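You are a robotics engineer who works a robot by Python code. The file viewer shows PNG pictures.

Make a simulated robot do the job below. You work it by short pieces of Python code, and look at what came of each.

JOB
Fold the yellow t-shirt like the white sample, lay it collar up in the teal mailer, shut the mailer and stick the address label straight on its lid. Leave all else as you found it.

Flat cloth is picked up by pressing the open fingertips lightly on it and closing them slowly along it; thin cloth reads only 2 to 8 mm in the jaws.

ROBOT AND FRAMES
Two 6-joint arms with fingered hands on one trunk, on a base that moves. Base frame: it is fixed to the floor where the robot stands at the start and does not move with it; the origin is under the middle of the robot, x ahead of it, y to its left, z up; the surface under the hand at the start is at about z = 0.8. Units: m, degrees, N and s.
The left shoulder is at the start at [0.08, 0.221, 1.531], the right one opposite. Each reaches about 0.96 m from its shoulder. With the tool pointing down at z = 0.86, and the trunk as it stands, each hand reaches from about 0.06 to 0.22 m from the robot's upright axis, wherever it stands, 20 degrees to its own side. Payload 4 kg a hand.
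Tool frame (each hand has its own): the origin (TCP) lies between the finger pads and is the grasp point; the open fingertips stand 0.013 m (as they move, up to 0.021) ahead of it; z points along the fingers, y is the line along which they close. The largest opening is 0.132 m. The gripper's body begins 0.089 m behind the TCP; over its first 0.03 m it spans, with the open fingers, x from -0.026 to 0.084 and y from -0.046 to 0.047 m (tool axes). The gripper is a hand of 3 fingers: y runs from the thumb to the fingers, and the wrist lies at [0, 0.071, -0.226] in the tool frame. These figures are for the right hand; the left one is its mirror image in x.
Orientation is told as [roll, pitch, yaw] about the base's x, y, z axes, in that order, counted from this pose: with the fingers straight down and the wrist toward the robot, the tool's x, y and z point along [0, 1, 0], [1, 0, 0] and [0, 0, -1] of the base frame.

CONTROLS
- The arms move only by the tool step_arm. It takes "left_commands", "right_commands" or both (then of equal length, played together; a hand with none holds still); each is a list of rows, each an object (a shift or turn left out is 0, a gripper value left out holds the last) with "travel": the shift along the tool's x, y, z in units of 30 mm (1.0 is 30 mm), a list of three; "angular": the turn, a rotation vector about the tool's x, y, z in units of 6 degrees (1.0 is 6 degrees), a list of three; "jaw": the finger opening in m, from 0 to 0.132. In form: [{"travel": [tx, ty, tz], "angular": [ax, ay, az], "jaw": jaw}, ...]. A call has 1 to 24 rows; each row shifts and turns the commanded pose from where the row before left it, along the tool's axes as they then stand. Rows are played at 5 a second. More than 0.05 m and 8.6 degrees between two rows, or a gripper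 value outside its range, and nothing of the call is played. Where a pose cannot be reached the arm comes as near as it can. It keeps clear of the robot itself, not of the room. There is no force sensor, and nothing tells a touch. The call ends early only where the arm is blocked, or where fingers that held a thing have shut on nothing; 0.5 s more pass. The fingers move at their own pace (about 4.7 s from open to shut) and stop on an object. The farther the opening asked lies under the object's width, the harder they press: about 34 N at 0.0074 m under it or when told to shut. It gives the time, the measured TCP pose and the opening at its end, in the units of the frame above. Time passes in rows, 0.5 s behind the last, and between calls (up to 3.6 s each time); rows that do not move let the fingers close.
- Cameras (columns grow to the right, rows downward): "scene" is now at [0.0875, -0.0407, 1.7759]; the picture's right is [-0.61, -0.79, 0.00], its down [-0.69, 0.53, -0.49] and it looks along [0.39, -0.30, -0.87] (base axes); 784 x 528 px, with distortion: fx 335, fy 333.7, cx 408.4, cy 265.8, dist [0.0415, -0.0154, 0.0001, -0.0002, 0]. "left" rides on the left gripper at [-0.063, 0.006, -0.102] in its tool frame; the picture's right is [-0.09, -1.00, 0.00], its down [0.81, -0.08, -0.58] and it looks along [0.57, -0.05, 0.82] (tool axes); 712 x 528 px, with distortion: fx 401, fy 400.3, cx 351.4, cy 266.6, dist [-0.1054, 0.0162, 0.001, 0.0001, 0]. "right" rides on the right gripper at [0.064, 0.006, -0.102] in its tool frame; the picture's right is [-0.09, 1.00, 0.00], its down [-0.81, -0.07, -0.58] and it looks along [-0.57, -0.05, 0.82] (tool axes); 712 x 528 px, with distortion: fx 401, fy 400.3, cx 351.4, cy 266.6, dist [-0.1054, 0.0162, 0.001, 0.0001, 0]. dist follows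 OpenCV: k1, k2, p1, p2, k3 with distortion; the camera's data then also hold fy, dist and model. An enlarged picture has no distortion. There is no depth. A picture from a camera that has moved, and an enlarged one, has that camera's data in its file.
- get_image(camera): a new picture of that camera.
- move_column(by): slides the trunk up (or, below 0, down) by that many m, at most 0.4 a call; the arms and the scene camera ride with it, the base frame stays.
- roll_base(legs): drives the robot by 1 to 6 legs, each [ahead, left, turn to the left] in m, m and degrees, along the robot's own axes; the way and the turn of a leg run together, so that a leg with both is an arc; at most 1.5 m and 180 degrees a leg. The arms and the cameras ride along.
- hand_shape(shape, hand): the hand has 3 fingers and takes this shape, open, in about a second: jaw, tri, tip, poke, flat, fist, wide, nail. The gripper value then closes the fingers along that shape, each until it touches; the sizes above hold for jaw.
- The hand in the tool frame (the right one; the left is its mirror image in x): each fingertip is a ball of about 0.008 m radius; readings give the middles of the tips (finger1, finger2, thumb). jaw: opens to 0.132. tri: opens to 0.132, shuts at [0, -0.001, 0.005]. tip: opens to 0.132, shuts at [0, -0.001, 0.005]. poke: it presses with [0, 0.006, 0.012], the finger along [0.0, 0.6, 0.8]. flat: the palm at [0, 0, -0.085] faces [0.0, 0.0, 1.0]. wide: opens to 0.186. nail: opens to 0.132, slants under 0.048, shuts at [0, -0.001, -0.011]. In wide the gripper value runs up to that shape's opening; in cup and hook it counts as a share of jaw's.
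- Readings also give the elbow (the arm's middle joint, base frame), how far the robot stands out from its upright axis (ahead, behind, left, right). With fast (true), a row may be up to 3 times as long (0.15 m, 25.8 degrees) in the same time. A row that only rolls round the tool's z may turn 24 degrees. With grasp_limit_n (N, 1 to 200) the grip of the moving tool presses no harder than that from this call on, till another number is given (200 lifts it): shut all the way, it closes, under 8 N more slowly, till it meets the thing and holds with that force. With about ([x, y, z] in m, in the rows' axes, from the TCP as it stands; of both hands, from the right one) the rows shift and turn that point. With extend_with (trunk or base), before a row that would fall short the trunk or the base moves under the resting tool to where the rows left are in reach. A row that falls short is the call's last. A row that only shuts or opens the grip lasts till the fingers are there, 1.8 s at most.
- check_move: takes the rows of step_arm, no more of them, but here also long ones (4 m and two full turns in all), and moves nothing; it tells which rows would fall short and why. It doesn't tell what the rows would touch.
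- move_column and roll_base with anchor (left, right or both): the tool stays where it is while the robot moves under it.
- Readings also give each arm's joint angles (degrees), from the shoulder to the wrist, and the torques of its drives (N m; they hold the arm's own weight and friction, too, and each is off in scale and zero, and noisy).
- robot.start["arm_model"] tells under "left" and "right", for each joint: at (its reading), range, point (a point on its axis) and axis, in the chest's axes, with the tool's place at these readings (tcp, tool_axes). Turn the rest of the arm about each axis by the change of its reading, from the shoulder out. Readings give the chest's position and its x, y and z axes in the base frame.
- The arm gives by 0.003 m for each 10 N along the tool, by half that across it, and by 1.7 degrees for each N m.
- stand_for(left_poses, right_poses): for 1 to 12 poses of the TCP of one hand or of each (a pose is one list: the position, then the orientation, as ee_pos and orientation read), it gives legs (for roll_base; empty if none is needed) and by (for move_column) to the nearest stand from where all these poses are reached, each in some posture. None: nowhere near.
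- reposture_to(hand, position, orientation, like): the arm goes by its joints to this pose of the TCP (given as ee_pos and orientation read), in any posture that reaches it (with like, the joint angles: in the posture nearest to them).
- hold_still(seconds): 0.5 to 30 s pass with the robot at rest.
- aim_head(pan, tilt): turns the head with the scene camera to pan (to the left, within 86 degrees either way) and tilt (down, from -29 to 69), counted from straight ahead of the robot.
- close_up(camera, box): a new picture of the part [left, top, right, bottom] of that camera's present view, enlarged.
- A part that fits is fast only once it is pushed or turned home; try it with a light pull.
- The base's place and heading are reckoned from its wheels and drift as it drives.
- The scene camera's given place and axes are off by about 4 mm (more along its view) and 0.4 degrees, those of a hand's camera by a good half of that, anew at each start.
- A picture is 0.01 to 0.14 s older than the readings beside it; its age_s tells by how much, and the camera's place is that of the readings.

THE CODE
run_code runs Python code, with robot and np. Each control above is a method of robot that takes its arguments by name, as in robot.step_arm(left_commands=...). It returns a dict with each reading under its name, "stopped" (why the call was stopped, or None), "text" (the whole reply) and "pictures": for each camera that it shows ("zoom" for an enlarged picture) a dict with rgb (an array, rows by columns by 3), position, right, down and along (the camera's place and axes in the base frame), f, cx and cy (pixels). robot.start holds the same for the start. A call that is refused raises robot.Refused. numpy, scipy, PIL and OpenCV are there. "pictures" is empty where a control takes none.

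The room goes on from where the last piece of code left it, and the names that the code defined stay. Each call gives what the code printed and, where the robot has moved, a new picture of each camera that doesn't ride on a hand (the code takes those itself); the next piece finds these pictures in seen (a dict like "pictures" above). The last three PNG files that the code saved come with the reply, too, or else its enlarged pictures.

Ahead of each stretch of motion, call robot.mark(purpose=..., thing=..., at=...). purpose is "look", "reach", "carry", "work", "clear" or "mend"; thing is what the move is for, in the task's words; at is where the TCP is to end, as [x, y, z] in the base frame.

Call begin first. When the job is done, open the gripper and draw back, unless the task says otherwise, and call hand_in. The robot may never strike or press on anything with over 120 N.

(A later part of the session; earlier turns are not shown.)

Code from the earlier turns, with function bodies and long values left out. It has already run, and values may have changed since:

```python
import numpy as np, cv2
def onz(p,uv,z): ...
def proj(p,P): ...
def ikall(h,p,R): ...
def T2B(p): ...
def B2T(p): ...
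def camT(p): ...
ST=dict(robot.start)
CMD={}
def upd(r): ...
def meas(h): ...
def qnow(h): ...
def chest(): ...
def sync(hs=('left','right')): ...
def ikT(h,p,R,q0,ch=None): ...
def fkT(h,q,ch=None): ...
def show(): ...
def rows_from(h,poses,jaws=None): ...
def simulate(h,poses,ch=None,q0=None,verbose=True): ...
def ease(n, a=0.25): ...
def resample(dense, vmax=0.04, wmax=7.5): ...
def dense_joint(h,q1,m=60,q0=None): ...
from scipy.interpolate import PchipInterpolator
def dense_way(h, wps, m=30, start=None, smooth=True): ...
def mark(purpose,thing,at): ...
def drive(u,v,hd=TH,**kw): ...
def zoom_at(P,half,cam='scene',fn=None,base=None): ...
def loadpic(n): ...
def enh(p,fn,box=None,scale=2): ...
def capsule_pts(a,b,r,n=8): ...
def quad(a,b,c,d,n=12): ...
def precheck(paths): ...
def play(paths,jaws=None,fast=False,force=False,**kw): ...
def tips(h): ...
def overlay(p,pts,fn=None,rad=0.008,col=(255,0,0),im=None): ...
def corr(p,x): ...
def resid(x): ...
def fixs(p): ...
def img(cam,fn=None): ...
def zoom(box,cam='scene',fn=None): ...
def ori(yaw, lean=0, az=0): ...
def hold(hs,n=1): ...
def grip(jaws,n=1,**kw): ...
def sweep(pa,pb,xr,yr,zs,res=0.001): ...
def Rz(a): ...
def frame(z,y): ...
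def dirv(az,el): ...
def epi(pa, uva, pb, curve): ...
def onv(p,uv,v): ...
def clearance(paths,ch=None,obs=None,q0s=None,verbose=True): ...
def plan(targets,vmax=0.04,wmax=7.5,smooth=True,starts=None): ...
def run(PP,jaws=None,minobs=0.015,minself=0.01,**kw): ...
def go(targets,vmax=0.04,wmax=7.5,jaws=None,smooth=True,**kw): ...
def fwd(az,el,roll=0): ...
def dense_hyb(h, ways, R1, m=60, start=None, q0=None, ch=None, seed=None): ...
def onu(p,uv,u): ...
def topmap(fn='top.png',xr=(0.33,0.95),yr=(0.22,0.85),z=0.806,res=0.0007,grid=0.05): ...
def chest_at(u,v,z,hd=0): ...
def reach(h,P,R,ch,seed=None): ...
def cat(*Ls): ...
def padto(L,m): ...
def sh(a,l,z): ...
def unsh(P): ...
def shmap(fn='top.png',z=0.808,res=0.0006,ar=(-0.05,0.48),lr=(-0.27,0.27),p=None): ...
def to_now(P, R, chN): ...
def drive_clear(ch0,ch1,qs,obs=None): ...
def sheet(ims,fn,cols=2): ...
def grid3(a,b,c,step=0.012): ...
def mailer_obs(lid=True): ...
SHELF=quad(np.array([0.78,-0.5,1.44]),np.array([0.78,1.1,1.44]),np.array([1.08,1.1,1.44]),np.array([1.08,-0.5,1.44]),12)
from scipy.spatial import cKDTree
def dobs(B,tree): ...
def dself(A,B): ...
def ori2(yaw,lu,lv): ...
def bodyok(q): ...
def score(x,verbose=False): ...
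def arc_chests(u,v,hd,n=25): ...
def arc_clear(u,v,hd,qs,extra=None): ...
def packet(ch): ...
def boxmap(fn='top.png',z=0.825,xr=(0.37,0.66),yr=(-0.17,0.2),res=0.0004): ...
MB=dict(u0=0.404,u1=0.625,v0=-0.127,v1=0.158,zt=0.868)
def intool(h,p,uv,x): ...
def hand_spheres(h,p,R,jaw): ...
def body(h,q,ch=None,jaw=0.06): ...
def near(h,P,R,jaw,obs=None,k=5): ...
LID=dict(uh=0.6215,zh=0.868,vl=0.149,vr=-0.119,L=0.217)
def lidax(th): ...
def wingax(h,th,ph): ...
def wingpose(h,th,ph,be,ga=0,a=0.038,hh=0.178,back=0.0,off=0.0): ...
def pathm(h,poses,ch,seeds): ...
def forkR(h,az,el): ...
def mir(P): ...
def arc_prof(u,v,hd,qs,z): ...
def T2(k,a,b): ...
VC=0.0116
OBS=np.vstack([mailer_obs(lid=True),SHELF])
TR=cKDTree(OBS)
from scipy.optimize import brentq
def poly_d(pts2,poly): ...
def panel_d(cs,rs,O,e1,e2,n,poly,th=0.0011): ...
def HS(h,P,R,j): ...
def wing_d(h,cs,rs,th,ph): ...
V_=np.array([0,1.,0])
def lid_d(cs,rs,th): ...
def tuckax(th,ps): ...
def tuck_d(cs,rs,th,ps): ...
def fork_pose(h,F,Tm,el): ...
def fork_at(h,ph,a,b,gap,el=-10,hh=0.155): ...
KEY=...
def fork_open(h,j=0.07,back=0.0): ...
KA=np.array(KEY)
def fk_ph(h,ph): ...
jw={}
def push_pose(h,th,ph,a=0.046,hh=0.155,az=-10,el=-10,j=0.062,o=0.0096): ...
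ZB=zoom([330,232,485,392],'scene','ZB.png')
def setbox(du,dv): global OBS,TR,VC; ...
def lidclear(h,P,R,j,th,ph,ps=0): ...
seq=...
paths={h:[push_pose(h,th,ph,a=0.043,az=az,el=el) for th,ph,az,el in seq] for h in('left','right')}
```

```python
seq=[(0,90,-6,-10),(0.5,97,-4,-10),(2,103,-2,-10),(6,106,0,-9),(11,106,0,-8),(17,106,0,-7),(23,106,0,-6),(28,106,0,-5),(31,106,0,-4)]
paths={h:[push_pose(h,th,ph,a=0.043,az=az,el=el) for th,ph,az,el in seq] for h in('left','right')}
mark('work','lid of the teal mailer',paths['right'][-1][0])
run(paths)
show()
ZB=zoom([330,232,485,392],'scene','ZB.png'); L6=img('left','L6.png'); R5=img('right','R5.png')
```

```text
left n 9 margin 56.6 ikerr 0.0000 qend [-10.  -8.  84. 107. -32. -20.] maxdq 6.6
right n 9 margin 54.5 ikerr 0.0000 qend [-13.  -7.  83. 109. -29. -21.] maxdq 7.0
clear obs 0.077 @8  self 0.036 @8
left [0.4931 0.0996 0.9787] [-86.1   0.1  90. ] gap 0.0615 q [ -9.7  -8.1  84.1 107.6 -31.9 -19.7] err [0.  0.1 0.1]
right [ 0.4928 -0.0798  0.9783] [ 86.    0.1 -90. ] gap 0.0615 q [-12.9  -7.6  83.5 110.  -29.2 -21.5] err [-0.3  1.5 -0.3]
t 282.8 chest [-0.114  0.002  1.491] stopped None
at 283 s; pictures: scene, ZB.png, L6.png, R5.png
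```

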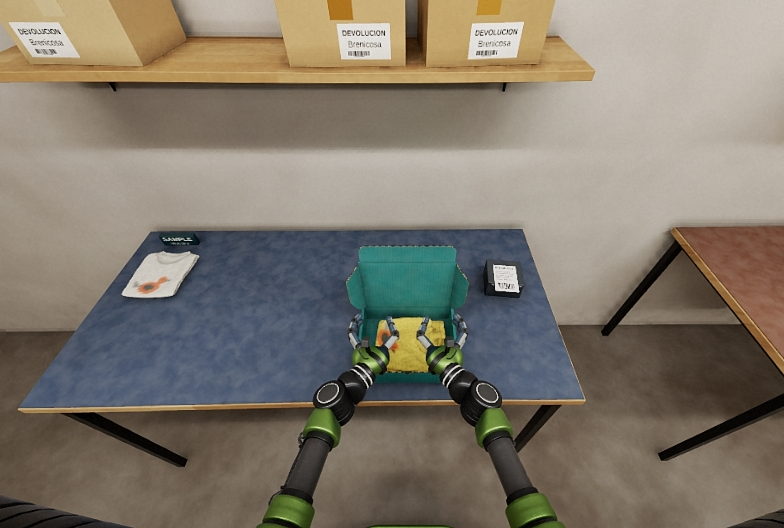

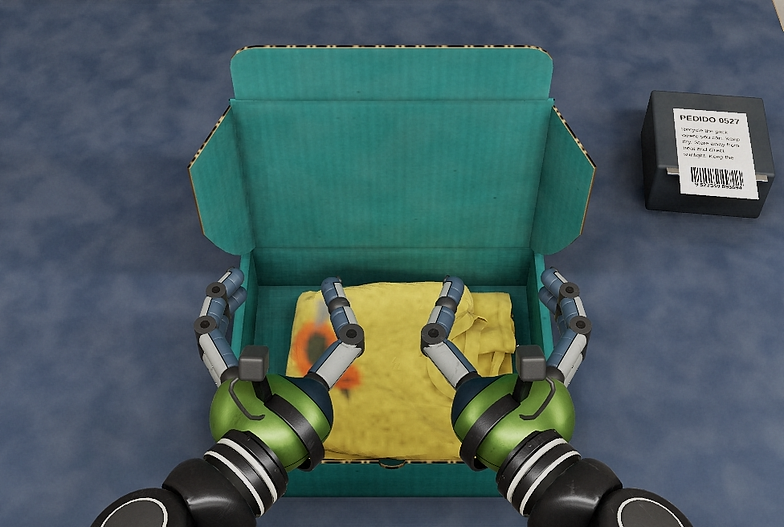

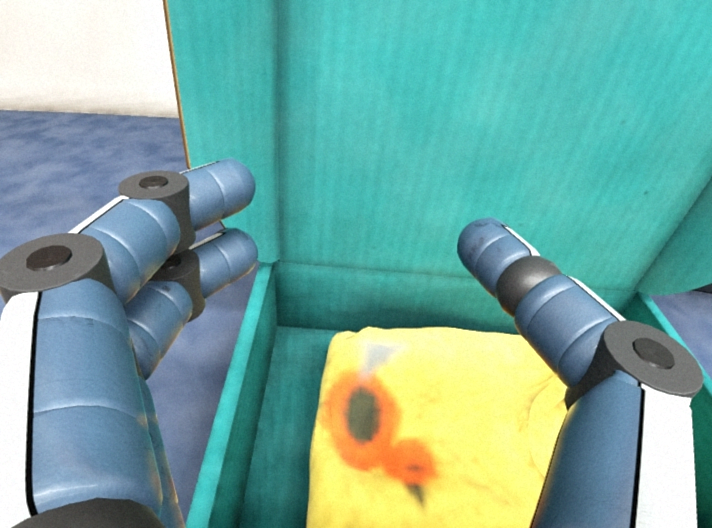

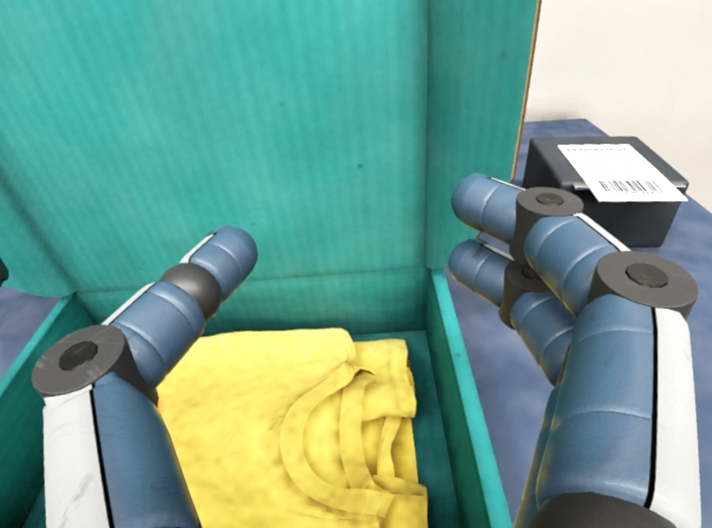

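```python
from scipy.optimize import least_squares
def boxpts(x):
    du,dv,yaw,th,pl,pr,ps=x
    eh,en=lidax(th); H=np.array([0.1083,0,0.868]); out={}
    for s,nm,ph in((1,'L',pl),(-1,'R',pr)):
        f=np.radians(ph); d=np.cos(f)*s*V_+np.sin(f)*en; C=H+s*0.1318*V_
        out[nm+'root']=H+s*0.133*V_+0.001*en+[0,0,0.0015]
        out[nm+'lid']=C+0.2145*eh+0.001*en-s*0.0005*V_
        out[nm+'top']=C+0.0585*d+0.187*eh; out[nm+'low']=C+0.0593*d+0.0935*eh
        out[nm+'front']=np.array([-0.1106,s*0.1445,0.868]); out[nm+'back']=np.array([0.1106,s*0.1445,0.868])
        g=np.radians(ps); dt=np.cos(g)*eh+np.sin(g)*en
        out[nm+'tuck']=H+0.216*eh+0.061*dt+s*0.104*V_
    Rb=Rz(yaw); c=np.array([0.5112+du,0.0116+dv,0])
    return {k:c+Rb@v for k,v in out.items()}
def fitbox(obs,x0,w0=(1e-2,1e-2,1e-2,1e-3,1e-3,1e-3,1e-3)):
    x0=np.array(x0,float)
    def res(x):
        B=boxpts(x); r=[]
        for p,k,uv in obs:
            d=np.linalg.norm(B[k]-p['position']); r+=list((proj(p,B[k])[0]-np.array(uv))*d/p['f']*1000)
        return np.r_[r,(x-x0)*np.array(w0)]
    s=least_squares(res,x0,x_scale=[1e-3,1e-3,1,1,1,1,1]); print('fit',np.round(s.x,4),'rms mm %.2f'%np.sqrt(np.mean(s.fun[:-7]**2)), np.round(s.fun[:-7],1)); return s.x
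ZA=zoom([335,235,410,312],'scene','ZA.png'); ZC=zoom([410,235,485,312],'scene','ZC.png')
```

```text
at 283 s; pictures: ZA.png, ZC.png
```

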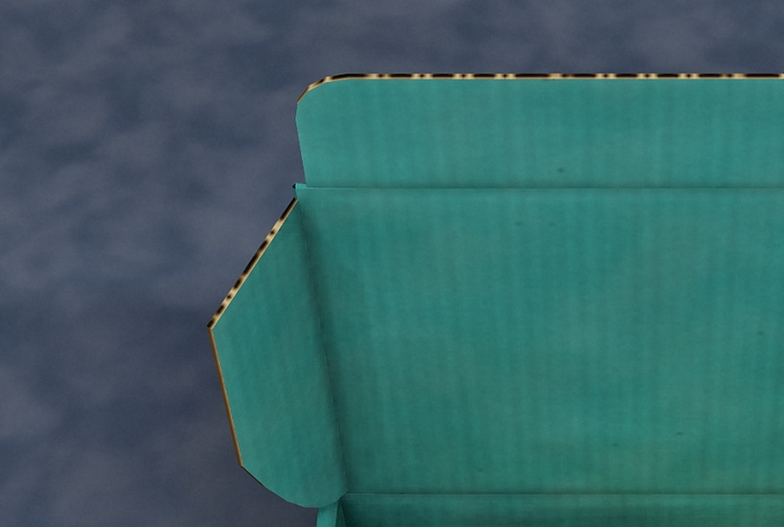

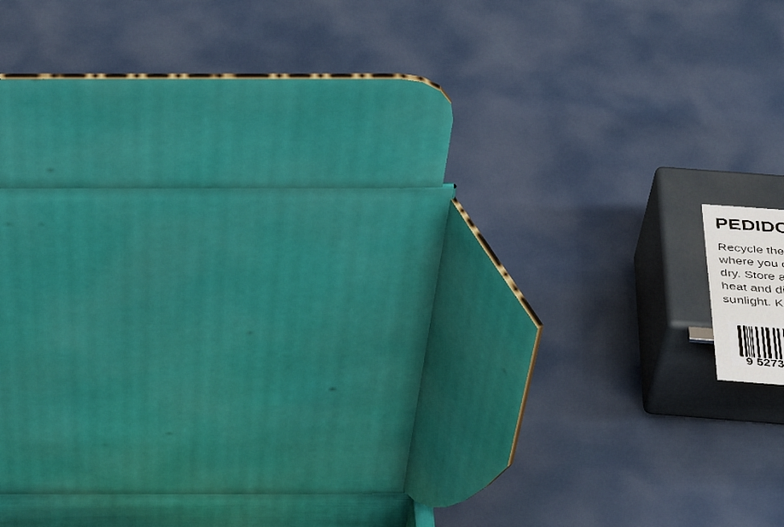

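```python
x1=fitbox([(ZA,'Lroot',(345,493)),(ZA,'Llow',(241,466)),(ZA,'Ltop',(210,327)),(ZA,'Llid',(297,189)),(ZA,'Ltuck',(353,76)),
 (ZC,'Rroot',(407,493)),(ZC,'Rlow',(510,465)),(ZC,'Rtop',(540,326)),(ZC,'Rlid',(453,188)),(ZC,'Rtuck',(398,76)),(L6,'Lroot',(276,262)),(R5,'Rroot',(428,268))],[0,0,0,0,55,55,0],w0=(1e-2,1e-2,1e-2,1e-3,1e-3,1e-3,1))
```

```text
fit [-0.0058 -0.001  -0.1464  0.8377 57.0083 56.4784  0.1943] rms mm 0.76 [ 0.9 -0.2  0.1 -0.3  0.2 -0.2  0.3 -0.5 -0.6 -0.2  0.6  0.4  0.7  0.6
 -0.   0.5 -0.4  0.3 -0.7 -0.  -0.1  1.9 -1.4 -2. ]
at 283 s; pictures: none, as the robot has not moved
```

```python
setbox(-0.0012,0.001)
print(MB,LID,VC)
A_,H_,BE=0.040,0.150,45
pre={h:wingpose(h,0.8,57,BE,0,A_,H_,back=0.045) for h in('left','right')}
D={h:cat(dense_way(h,[pre[h]],m=40),dense_way(h,[wingpose(h,0.8,57,BE,0,A_,H_)],m=20,start=pre[h])) for h in pre}
D={h:dense_way(h,[pre[h],wingpose(h,0.8,57,BE,0,A_,H_)],m=30) for h in pre}
PP=resample(D,vmax=0.03,wmax=6)
c=clearance(PP)
for P,R in PP['right']: print(np.round(P,3),lidclear('right',P,R,0.03,0.8,57))
seq2=[(0.8,57),(0.8,63),(0.8,71),(1,79),(1.5,86),(3,91),(6,93),(11,93),(17,93),(23,93),(29,93),(35,92),(41,91),(46,91),(50,91),(52,91)]
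P2={h:[wingpose(h,th,ph,BE,0,A_,H_) for th,ph in seq2] for h in pre}
c2=clearance(P2,q0s=c['q'])
print(np.round(P2['right'][-1][0],3))
```

```text
{'u0': 0.3955, 'u1': 0.6167, 'v0': -0.1344, 'v1': 0.1546, 'zt': 0.868} {'uh': 0.6144000000000001, 'zh': 0.868, 'vl': 0.1421, 'vr': -0.12190000000000001, 'L': 0.217} 0.010099999999999998
left n 12 margin 13.8 ikerr 0.0000 qend [ 10.  23.  77.  58. -97.  39.] maxdq 13.2
right n 12 margin 15.2 ikerr 0.0000 qend [  8.  22.  77.  58. -95.  40.] maxdq 14.2
clear obs 0.085 @0  self 0.051 @0
[ 0.496 -0.088  0.985] [0.1    0.1301 0.0648]
[ 0.502 -0.099  0.995] [0.0921 0.1176 0.0524]
[ 0.51  -0.113  1.008] [0.0828 0.1033 0.0374]
[ 0.517 -0.125  1.02 ] [0.0758 0.0918 0.0245]
[ 0.524 -0.137  1.03 ] [0.0709 0.0834 0.0148]
[ 0.531 -0.147  1.038] [0.0677 0.0777 0.0101]
[ 0.537 -0.154  1.045] [0.0654 0.0737 0.0096]
[ 0.542 -0.16   1.05 ] [0.0631 0.0707 0.0119]
[ 0.547 -0.162  1.052] [0.06   0.0677 0.014 ]
[ 0.564 -0.161  1.048] [0.0492 0.0599 0.0061]
[ 0.574 -0.152  1.031] [0.0368 0.0599 0.0087]
[ 0.576 -0.145  1.021] [0.0302 0.0607 0.0129]
left n 16 margin 18.1 ikerr 0.0000 qend [ -3.  -4.  62. 131. -52. -54.] maxdq 21.0
right n 16 margin 19.6 ikerr 0.0000 qend [ -6.  -4.  61. 134. -50. -56.] maxdq 22.6
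clear obs 0.026 @15  self 0.111 @7
[ 0.467 -0.121  0.928]
at 283 s; pictures: none, as the robot has not moved
```

```python
def gaf(ph): return np.interp(ph,[57,91],[5,-12])
def wp(h,th,ph,**kw): return wingpose(h,th,ph,BE,gaf(ph),A_,H_,**kw)
pre={h:wp(h,0.8,57,back=0.05) for h in('left','right')}
D={h:dense_way(h,[pre[h],wp(h,0.8,57)],m=30) for h in pre}
PP=resample(D,vmax=0.025,wmax=5)
c=clearance(PP)
print(min(lidclear('right',P,R,0.035,0.8,57)[2] for P,R in PP['right']))
P2={h:[wp(h,th,ph) for th,ph in seq2] for h in pre}
c2=clearance(P2,q0s=c['q'])
mark('reach','side flaps of the teal mailer',PP['right'][-1][0])
run(PP,jaws={'left':0.035,'right':0.035})
show()
L6=img('left','L6.png'); R5=img('right','R5.png')
```

```text
left n 14 margin 15.9 ikerr 0.0000 qend [  9.  20.  81.  55. -93.  41.] maxdq 11.7
right n 14 margin 17.4 ikerr 0.0000 qend [  6.  20.  81.  54. -92.  42.] maxdq 12.4
clear obs 0.084 @0  self 0.048 @0
0.0082
left n 16 margin 22.0 ikerr 0.0000 qend [  6.  -1.  59. 113. -66. -43.] maxdq 14.3
right n 16 margin 23.5 ikerr 0.0000 qend [  3.  -1.  59. 115. -64. -45.] maxdq 14.8
clear obs 0.026 @15  self 0.134 @7
left n 14 margin 15.9 ikerr 0.0000 qend [  9.  20.  81.  55. -93.  41.] maxdq 11.7
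right n 14 margin 17.4 ikerr 0.0000 qend [  6.  20.  81.  54. -92.  42.] maxdq 12.4
clear obs 0.084 @0  self 0.048 @0
left [0.5756 0.1658 1.0209] [-46.   -3.7  60.6] gap 0.0345 q [  8.8  19.3  82.7  55.  -93.3  40.9] err [-0.2  0.5  0.3]
right [ 0.5758 -0.1444  1.0211] [ 45.9  -3.9 -60.7] gap 0.0354 q [  6.4  19.   83.2  54.4 -91.7  42.4] err [-0.   0.7  0.5]
t 286.7 chest [-0.112  0.002  1.491] stopped None
at 287 s; pictures: scene, L6.png, R5.png
```

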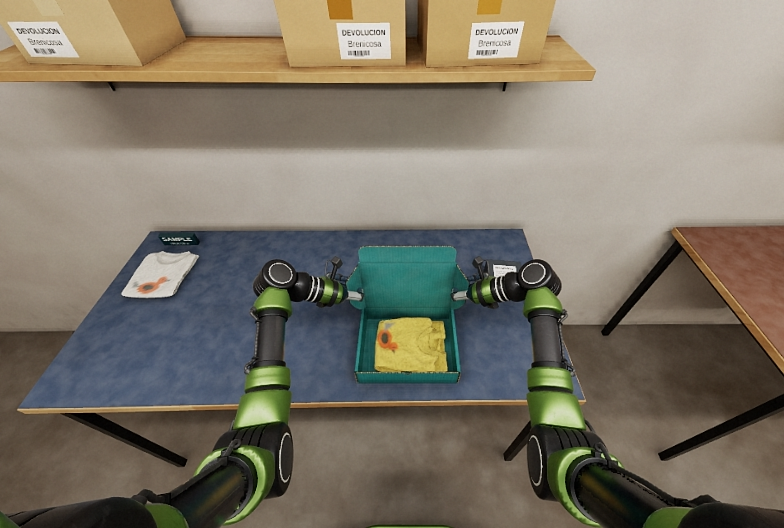

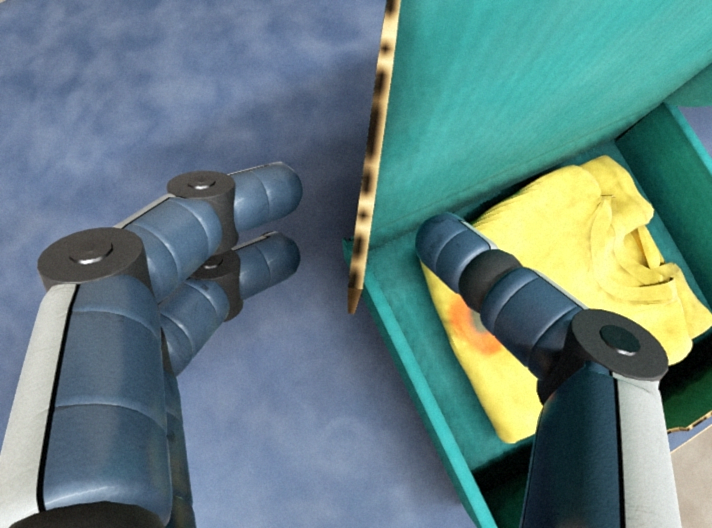

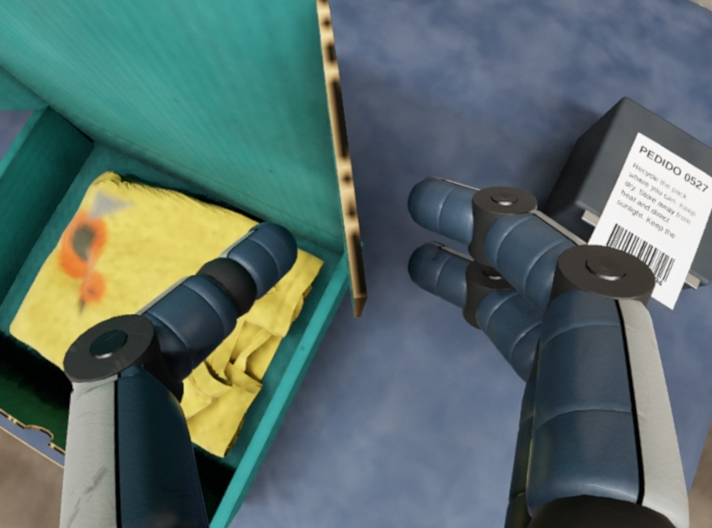

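```python
LB1=zoom([530,90,712,330],'right','LB1.png')
mark('work','side flaps of the teal mailer',CMD['right'][0])
grip({'left':0.0,'right':0.0},n=2,grasp_limit_n=7)
show(); print(tips('left'),tips('right'))
L6=img('left','L6.png'); R5=img('right','R5.png')
```

```text
left [0.5757 0.1658 1.0207] [-46.   -3.7  60.6] gap 0.0 q [  8.8  19.3  82.7  55.  -93.3  40.9] err [-0.1  0.5  0.1]
right [ 0.5759 -0.1443  1.021 ] [ 45.9  -3.9 -60.7] gap 0.0 q [  6.4  19.   83.2  54.4 -91.7  42.4] err [0.1 0.7 0.4]
t 288.9 chest [-0.112  0.002  1.491] stopped None
[[0.58939737 0.16625185 1.0269633 ]
 [0.57576383 0.17526989 1.00896521]
 [0.57405014 0.15774398 1.01789861]] [[ 0.59058416 -0.1447783   1.02617958]
 [ 0.57664903 -0.15495064  1.00932118]
 [ 0.57457474 -0.13580871  1.01766048]]
at 289 s; pictures: scene, LB1.png, L6.png, R5.png
```

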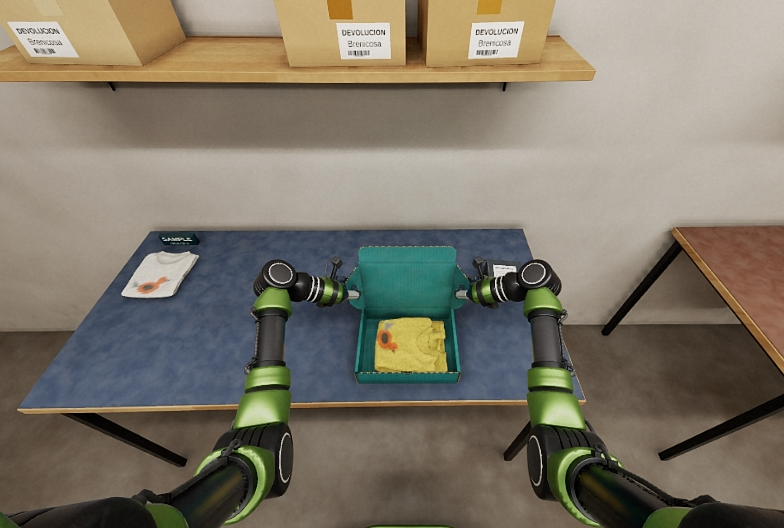

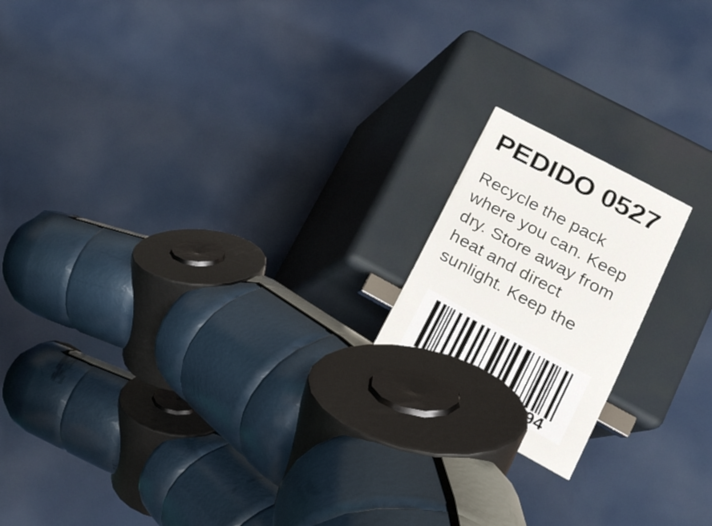

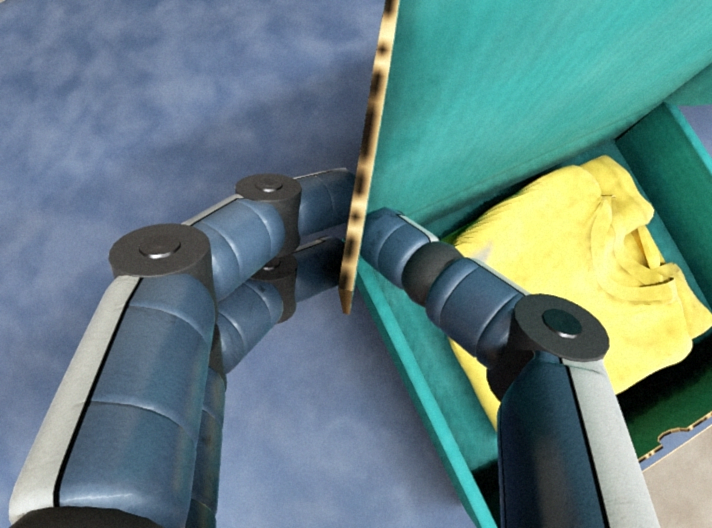

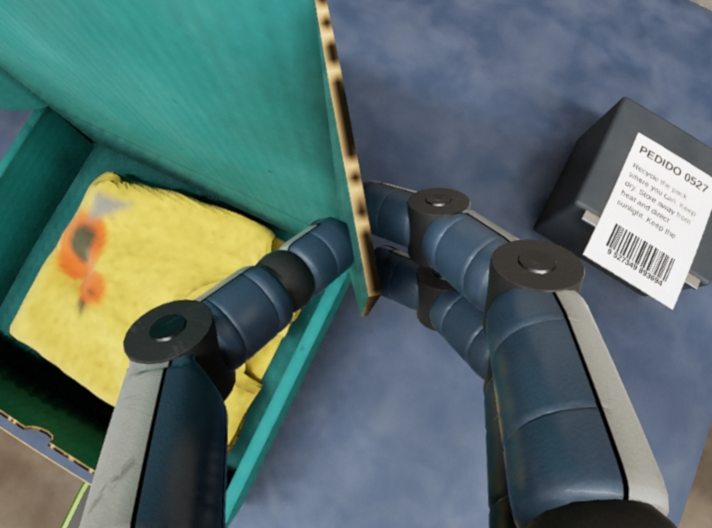

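```python
LB2=zoom([530,90,712,330],'right','LB2.png')
sq=[(0.8,59),(0.8,63),(0.8,68),(0.8,73),(1,78),(1.2,83),(2,88),(4,91),(7,93),(11,93),(15,93),(19,93),(23,93),(25,93)]
P2={h:[wp(h,th,ph) for th,ph in sq] for h in pre}
mark('work','lid of the teal mailer',P2['right'][-1][0])
run(P2)
show()
ZB=zoom([330,232,485,392],'scene','ZB.png'); L6=img('left','L6.png'); R5=img('right','R5.png')
```

```text
left n 14 margin 22.8 ikerr 0.0000 qend [  4.  -4.  91.  79. -56.  20.] maxdq 8.3
right n 14 margin 24.3 ikerr 0.0000 qend [  1.  -4.  91.  79. -53.  21.] maxdq 8.5
clear obs 0.099 @13  self 0.165 @11
left [0.5099 0.1425 0.9897] [-70.6   5.5  81.8] gap 0.0 q [  4.6  -4.8  91.7  78.7 -55.3  20.8] err [-0.7  1.8  1.1]
right [ 0.5098 -0.1204  0.9892] [ 70.7   5.3 -81.9] gap 0.0 q [  1.2  -4.9  91.7  78.4 -52.1  21.3] err [-0.9  0.2  0.6]
t 292.3 chest [-0.114  0.002  1.491] stopped None
at 292 s; pictures: scene, ZB.png, L6.png, R5.png
```

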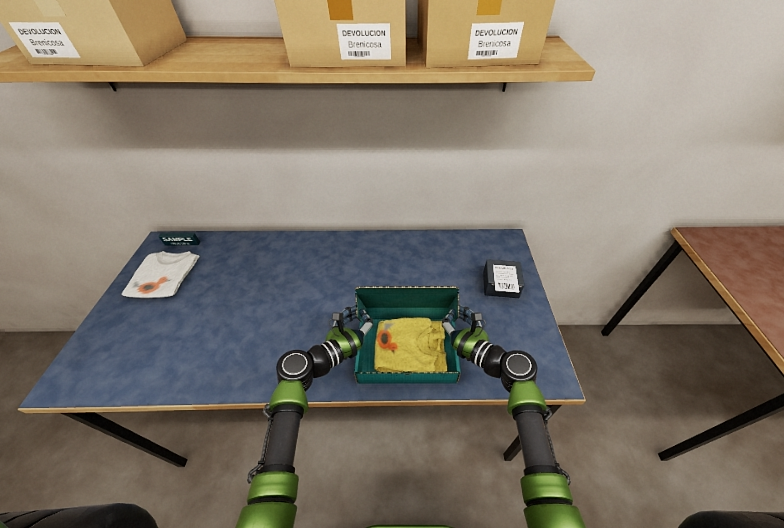

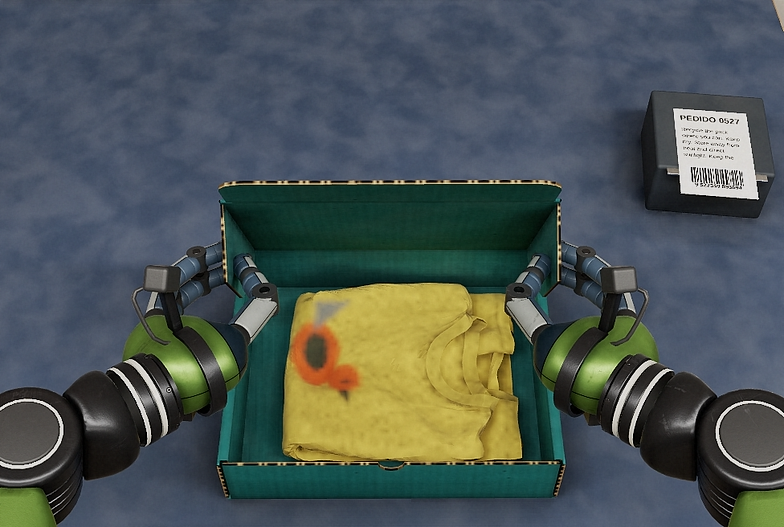

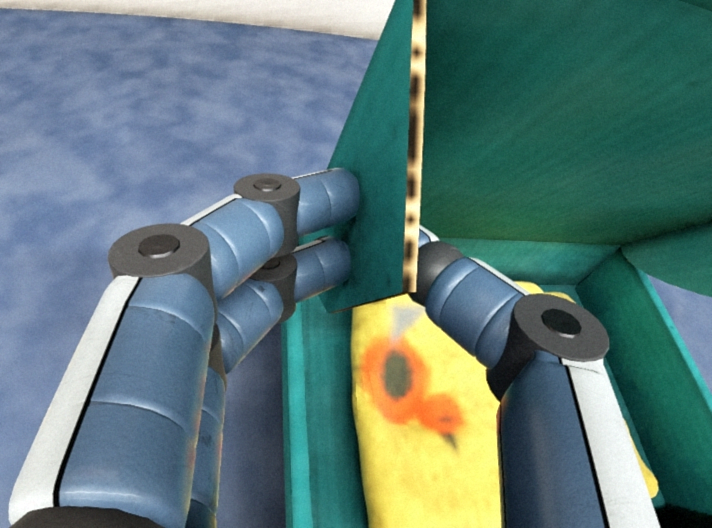

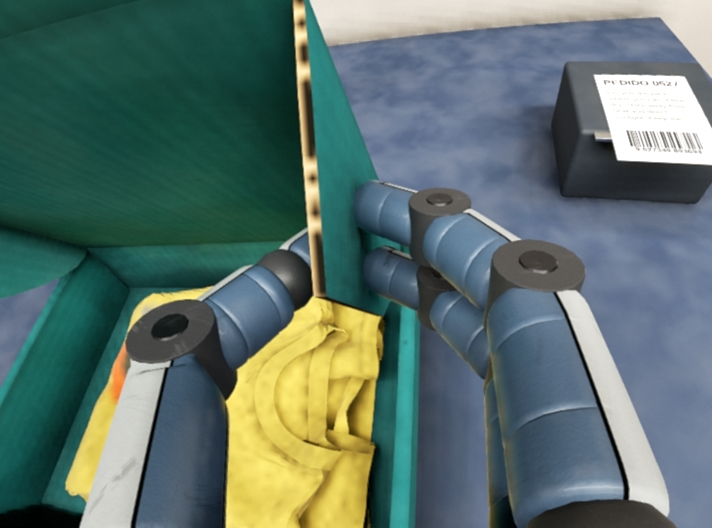

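```python
LB3=zoom([540,40,712,220],'right','LB3.png')
sq=[(27,93),(31,93),(35.5,92.5),(40,92),(44,91.5),(48,91),(51,91),(52,91)]
P2={h:[wp(h,th,ph) for th,ph in sq] for h in pre}
mark('work','lid of the teal mailer',P2['right'][-1][0])
run(P2)
show()
ZB=zoom([330,262,485,402],'scene','ZB.png'); L6=img('left','L6.png'); R5=img('right','R5.png')
```

```text
left n 8 margin 48.7 ikerr 0.0000 qend [  6.  -1.  59. 113. -66. -43.] maxdq 10.9
right n 8 margin 49.0 ikerr 0.0000 qend [  3.  -1.  59. 115. -64. -45.] maxdq 11.3
clear obs 0.026 @7  self 0.165 @1
left [0.467  0.144  0.9289] [-97.2  -0.6  79.1] gap 0.0 q [  6.6  -1.7  59.8 113.  -66.2 -43.6] err [-0.2  1.7  0.6]
right [ 0.4671 -0.1218  0.928 ] [ 97.   -0.2 -79. ] gap 0.0 q [  2.7  -1.7  59.7 115.7 -63.5 -44.7] err [-0.1  0.3 -0.3]
t 294.2 chest [-0.114  0.002  1.491] stopped None
at 294 s; pictures: scene, ZB.png, L6.png, R5.png
```

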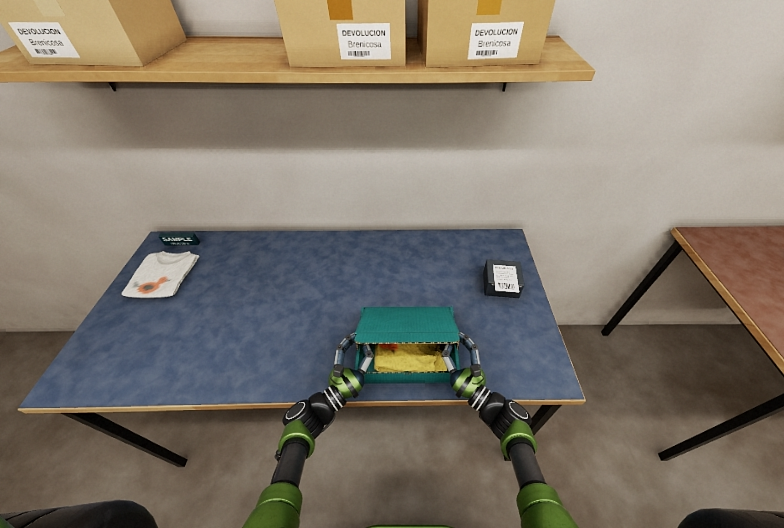

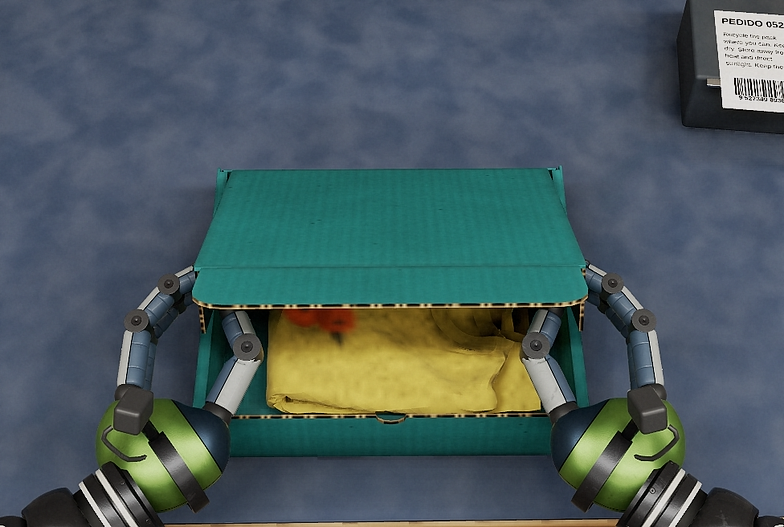

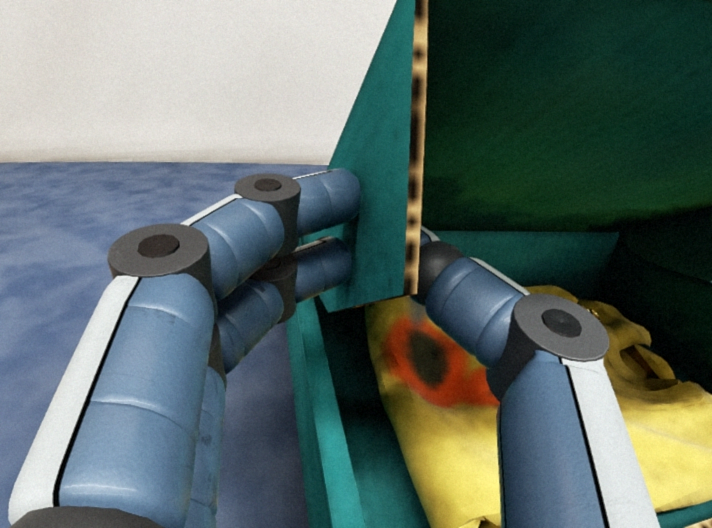

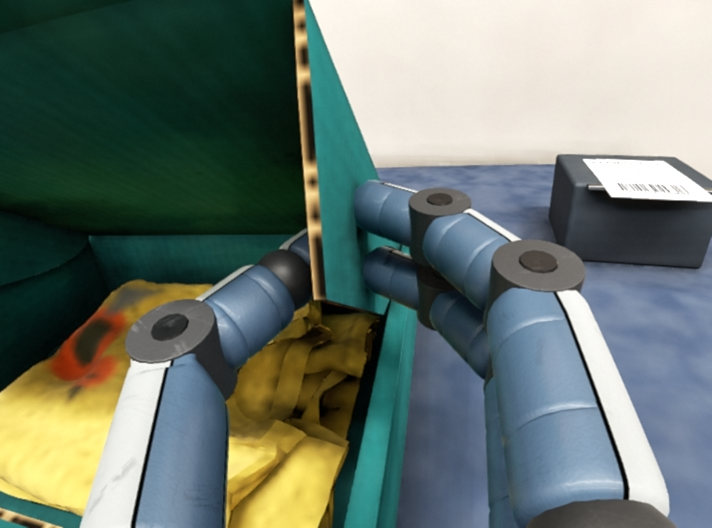

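```python
LB4=zoom([540,130,712,280],'right','LB4.png')
ZA=zoom([345,298,415,392],'scene','ZA.png'); ZC=zoom([402,298,472,392],'scene','ZC.png')
```

```text
at 294 s; pictures: LB4.png, ZA.png, ZC.png
```

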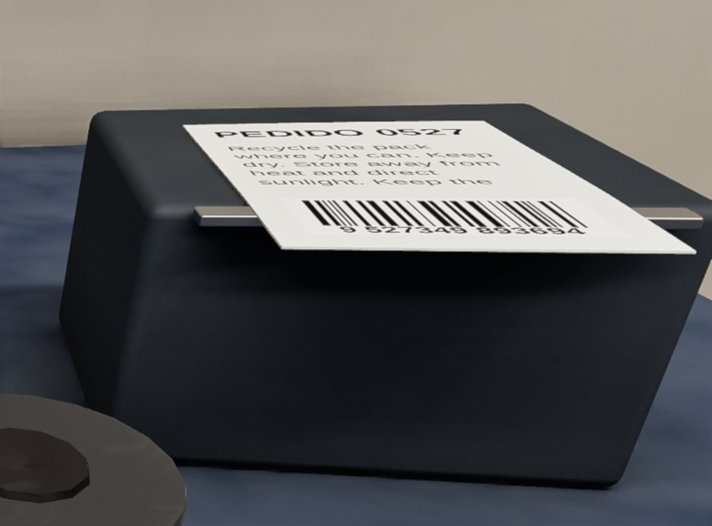

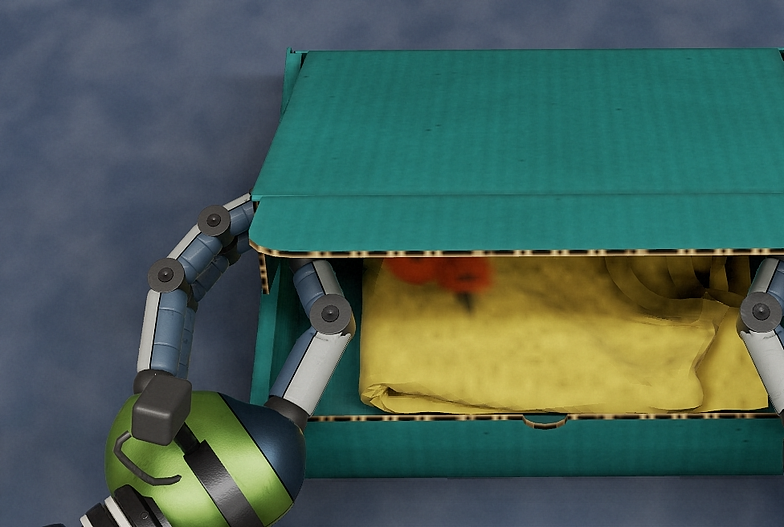

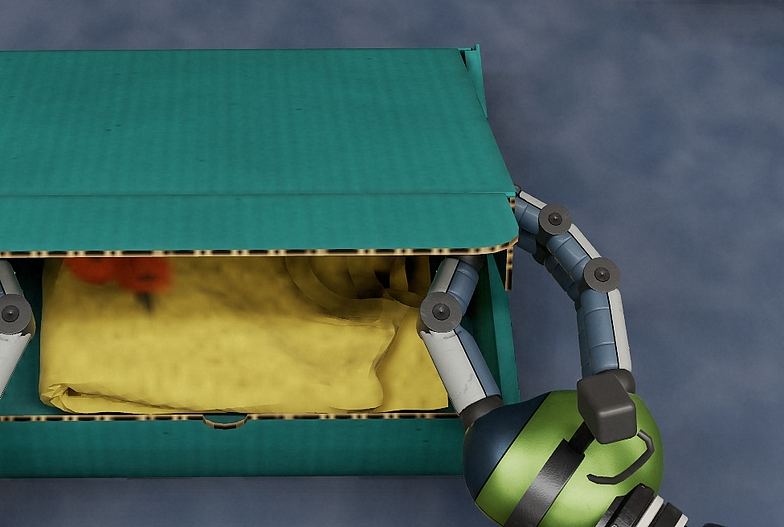

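```python
x2=fitbox([(ZA,'Lback',(287,49)),(ZA,'Llid',(252,199)),(ZA,'Ltop',(265,294)),(ZA,'Ltuck',(298,254)),(ZC,'Rback',(479,45)),(ZC,'Rlid',(515,196)),(ZC,'Rtop',(508,290)),(ZC,'Rtuck',(470,252))],[-0.006,-0.001,0,52,91,91,0],w0=(1e-2,1e-2,1e-2,1e-3,1e-3,1e-3,0.2))
print('front wall', onz(ZA,(400,417),0.868), onz(ZA,(545,418),0.868), 'notch bottom', onu(ZA,(545,427),0.3955), onz(ZA,(524,418),0.868), onz(ZA,(566,418),0.868))
def thumb_pose(th,ps,r,j,v,az=12,el=-45,gap=0.0):
    O,d,n=tuckax(th,ps); R=fwd(az,el)
    def mk(o):
        tip=O+r*d+o*n; tip=tip.copy(); tip[1]=v
        return tip-R@np.array([0,-0.008-j/2,0.004])
    def f(o):
        cs,rs=HS('right',mk(o),R,j); return tuck_d(cs[27:],rs[27:],th,ps).min()+0.0008-gap
    o=brentq(f,0.002,0.06); return mk(o),R,o
for ps,r,j in [(0,0.05,0.09),(20,0.05,0.085),(40,0.048,0.075),(60,0.046,0.065),(80,0.044,0.058),(100,0.04,0.05),(115,0.038,0.042),(125,0.036,0.036)]:
    P,R,o=thumb_pose(52,ps,r,j,VC); cs,rs=HS('right',P,R,j); q,m=reach('right',P,R,chest(),seed=np.array([-25,10,100,0,-100,20.]))
    O,d,n=tuckax(52,ps); eh,en=lidax(52); Ft=P+R@np.array([0,0.008+j/2,0.005])
    print(ps,np.round(P,3),'o %.4f'%o,'fing-lid %.4f'%lid_d(cs[:27],rs[:27],52).min(),'fing r %.3f'%((O-Ft)@eh),'fing-tuck %.3f'%tuck_d(cs[:27],rs[:27],52,ps).min(),np.round(q),round(m))
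```

```text
fit [-0.0054  0.0002  0.5426 52.731  89.5796 87.6459 -0.0745] rms mm 0.55 [ 0.8  0.3  0.8  0.8 -0.  -0.5 -0.9  0.4  0.1  0.3 -0.9  0.  -0.  -0.7
  0.2 -0.4]
front wall [0.39757362 0.08184494 0.868     ] [0.39714016 0.01105127 0.868     ] notch bottom [0.3955     0.01108444 0.86143611] [0.39712899 0.02129727 0.868     ] [0.39715133 0.00080617 0.868     ]
0 [0.445 0.017 1.08 ] o 0.0106 fing-lid 0.1105 fing r -0.037 fing-tuck 0.084 [ -30.   14.  109.   -2. -118.   17.] -3
20 [0.432 0.017 1.064] o 0.0093 fing-lid 0.0886 fing r -0.038 fing-tuck 0.086 [ -31.   11.  110.   -2. -116.   18.] -1
40 [0.425 0.016 1.044] o 0.0093 fing-lid 0.0632 fing r -0.032 fing-tuck 0.063 [ -31.    9.  109.   -2. -113.   18.] 2
60 [0.423 0.015 1.024] o 0.0093 fing-lid 0.0395 fing r -0.021 fing-tuck 0.040 [ -31.    7.  107.   -2. -110.   18.] 5
80 [0.428 0.015 1.007] o 0.0093 fing-lid 0.0217 fing r -0.008 fing-tuck 0.022 [ -31.    7.  105.   -2. -107.   18.] 8
100 [0.437 0.014 0.996] o 0.0093 fing-lid 0.0129 fing r 0.006 fing-tuck 0.014 [ -30.    8.  102.   -2. -105.   17.] 10
115 [0.444 0.014 0.989] o 0.0093 fing-lid 0.0077 fing r 0.015 fing-tuck 0.012 [ -29.    9.  100.   -1. -104.   17.] 11
125 [0.448 0.013 0.987] o 0.0093 fing-lid 0.0053 fing r 0.020 fing-tuck 0.014 [ -29.    9.   99.   -1. -103.   17.] 12
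at 294 s; pictures: none, as the robot has not moved
```

```python
setbox(0.0003,0.0008)
TH0=52.5
TK=np.array([(0,0.047,0.085,-37),(20,0.048,0.082,-39),(40,0.047,0.073,-42),(60,0.044,0.063,-45),(80,0.041,0.053,-47),(100,0.037,0.043,-49),(112,0.035,0.036,-49),(120,0.034,0.032,-49)])
def tk(ps,th=TH0,gap=0.0):
    r,j,el=[float(np.interp(ps,TK[:,0],TK[:,i])) for i in(1,2,3)]
    P,R,o=thumb_pose(th,ps,r,j,VC,az=8,el=el,gap=gap); return P,R,j,o
for ps in TK[:,0]:
    P,R,j,o=tk(ps); cs,rs=HS('right',P,R,j); q,m=reach('right',P,R,chest(),seed=np.array([-25,10,100,0,-100,20.]))
    O,d,n=tuckax(TH0,ps); eh,en=lidax(TH0); Ft=P+R@np.array([0,0.008+j/2,0.005])
    BL=body('left',qnow('left'),None,0.0); BR=body('right',q,None,j)
    ds=(np.linalg.norm(BL[0][:,None]-BR[0][None],axis=2)-BL[1][:,None]-BR[1][None]).min()
    print(ps,np.round(P,3),'o %.4f'%o,'fing-lid %.4f'%lid_d(cs[:27],rs[:27],TH0).min(),'fing r %.3f'%((O-Ft)@eh),np.round(q),round(m),'self %.3f'%ds,'A-tuck %.3f'%tuck_d(*HS('left',*CMD['left'],0.0),TH0,ps).min())
Pr0,Rr0=CMD['right']
Pa,Ra,ja,_=tk(0,gap=0.012)
w1=Pr0-0.065*Rr0[:,2]+[0,-0.008,0.004]
L1=dense_way('right',[(w1,Rr0)],m=12)
L2=dense_hyb('right',[np.array([0.375,-0.165,1.01]),np.array([0.385,-0.10,1.105]),Pa+[-0.012,-0.02,0.02],Pa],Ra,start=L1[-1],seed=np.array([-25,10,100,0,-100,20.]),m=80)
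PP=resample({'right':cat(L1,L2)},vmax=0.035,wmax=7.5)
c=clearance(PP); print(precheck(PP))
for i,(P,R) in enumerate(PP['right']): print(i,np.round(P,3),lidclear('right',P,R,0.02 if i<4 else 0.07,TH0,87))
```

```text
0.0 [0.441 0.015 1.082] o 0.0138 fing-lid 0.1142 fing r -0.047 [ -32.    9.  113.   -6. -110.   22.] 5 self 0.130 A-tuck 0.057
20.0 [0.428 0.015 1.063] o 0.0093 fing-lid 0.0911 fing r -0.045 [ -33.    7.  113.   -5. -110.   23.] 5 self 0.118 A-tuck 0.047
40.0 [0.423 0.015 1.042] o 0.0093 fing-lid 0.0643 fing r -0.034 [ -33.    7.  110.   -3. -110.   23.] 5 self 0.107 A-tuck 0.040
60.0 [0.424 0.014 1.022] o 0.0093 fing-lid 0.0388 fing r -0.019 [ -32.    8.  107.   -2. -110.   23.] 5 self 0.098 A-tuck 0.041
80.0 [0.429 0.014 1.005] o 0.0093 fing-lid 0.0191 fing r -0.004 [ -31.    9.  103.   -1. -109.   22.] 6 self 0.091 A-tuck 0.025
100.0 [0.437 0.014 0.993] o 0.0093 fing-lid 0.0090 fing r 0.010 [ -30.   11.   99.   -0. -109.   22.] 6 self 0.087 A-tuck 0.011
112.0 [0.442 0.013 0.988] o 0.0093 fing-lid 0.0043 fing r 0.016 [ -30.   11.   98.   -0. -108.   21.] 7 self 0.087 A-tuck 0.008
120.0 [0.445 0.013 0.986] o 0.0093 fing-lid 0.0022 fing r 0.019 [ -29.   11.   97.   -0. -107.   21.] 8 self 0.087 A-tuck 0.005
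right n 20 margin 3.9 ikerr 0.0000 qend [ -32.   10.  113.   -5. -111.   21.] maxdq 10.6
clear obs 0.033 @0  self 0.166 @19
True
0 [ 0.456 -0.126  0.928] [0.0321 0.0585 0.0062]
1 [ 0.438 -0.132  0.926] [0.0451 0.059  0.0011]
2 [ 0.414 -0.14   0.925] [0.0628 0.0675 0.0105]
3 [ 0.395 -0.153  0.941] [0.0679 0.0687 0.0285]
4 [ 0.382 -0.163  0.97 ] [0.0674 0.0604 0.0524]
5 [ 0.376 -0.165  0.996] [0.0682 0.0494 0.0666]
6 [ 0.375 -0.164  1.021] [0.0697 0.0388 0.0748]
7 [ 0.376 -0.154  1.047] [0.0748 0.0286 0.0818]
8 [ 0.378 -0.139  1.071] [0.0834 0.0261 0.0914]
9 [ 0.381 -0.121  1.092] [0.0925 0.0316 0.103 ]
10 [ 0.385 -0.101  1.105] [0.0969 0.0368 0.1119]
11 [ 0.393 -0.078  1.108] [0.0924 0.0334 0.1158]
12 [ 0.409 -0.049  1.11 ] [0.0833 0.0288 0.1223]
13 [ 0.427 -0.021  1.111] [0.0746 0.0293 0.133 ]
14 [ 0.438 -0.004  1.112] [0.07   0.0308 0.1402]
15 [0.443 0.005 1.109] [0.0656 0.0296 0.1426]
16 [0.447 0.011 1.104] [0.0598 0.0261 0.1425]
17 [0.448 0.014 1.099] [0.0546 0.0222 0.1408]
18 [0.449 0.014 1.095] [0.0509 0.019  0.1388]
19 [0.449 0.015 1.092] [0.0485 0.0168 0.1373]
at 294 s; pictures: scene
```

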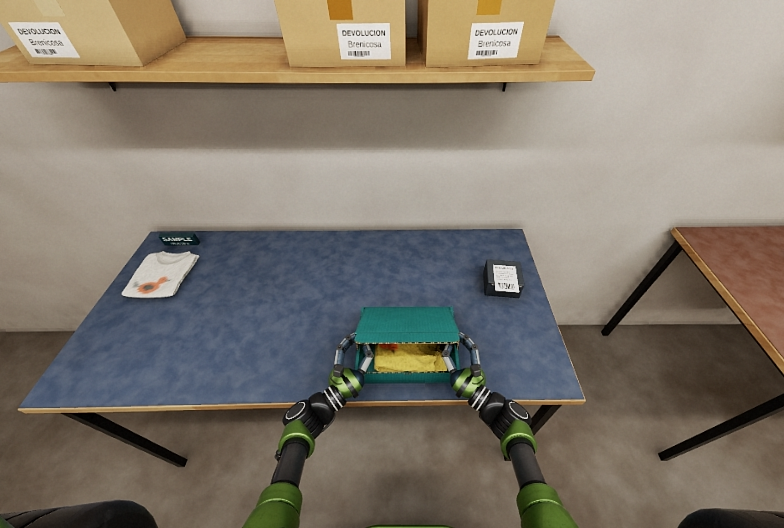

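```python
w1=Pr0+np.array([-0.062,-0.004,-0.002])
L1=dense_way('right',[(w1,Rr0)],m=12)
L2=dense_hyb('right',[np.array([0.375,-0.16,1.01]),np.array([0.385,-0.10,1.105]),Pa+[-0.012,-0.02,0.02],Pa],Ra,start=L1[-1],seed=np.array([-25,10,100,0,-100,20.]),m=80)
PP=resample({'right':cat(L1,L2)},vmax=0.035,wmax=7.5)
path=[(Pr0,Rr0)]+PP['right']
print([lidclear('right',P,R,0.03,TH0,87)[2] for P,R in path[:6]])
mark('reach','front flap of the teal mailer',Pa)
run({'right':path},jaws={'right':[0.028]*4+[0.085]})
show()
ZB=zoom([330,262,485,402],'scene','ZB.png'); L6=img('left','L6.png'); R5=img('right','R5.png')
```

```text
[np.float64(0.0108), np.float64(0.0111), np.float64(0.0126), np.float64(0.0172), np.float64(0.0294), np.float64(0.0499)]
right n 21 margin 3.9 ikerr 0.0000 qend [ -32.   10.  113.   -5. -111.   21.] maxdq 10.1
clear obs 0.026 @0  self 0.166 @20
left [0.4664 0.144  0.9287] [-97.2  -0.7  79. ] gap 0.0 q [  6.6  -1.7  59.8 112.9 -66.2 -43.5] err [-0.8  1.7  0.4]
right [0.449  0.0162 1.0913] [  0.  -53.2   8. ] gap 0.085 q [ -32.     9.8  113.4   -5.7 -110.9   21.3] err [-0.1  1.5 -0.7]
t 300.3 chest [-0.114  0.002  1.491] stopped None
at 300 s; pictures: scene, ZB.png, L6.png, R5.png
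```

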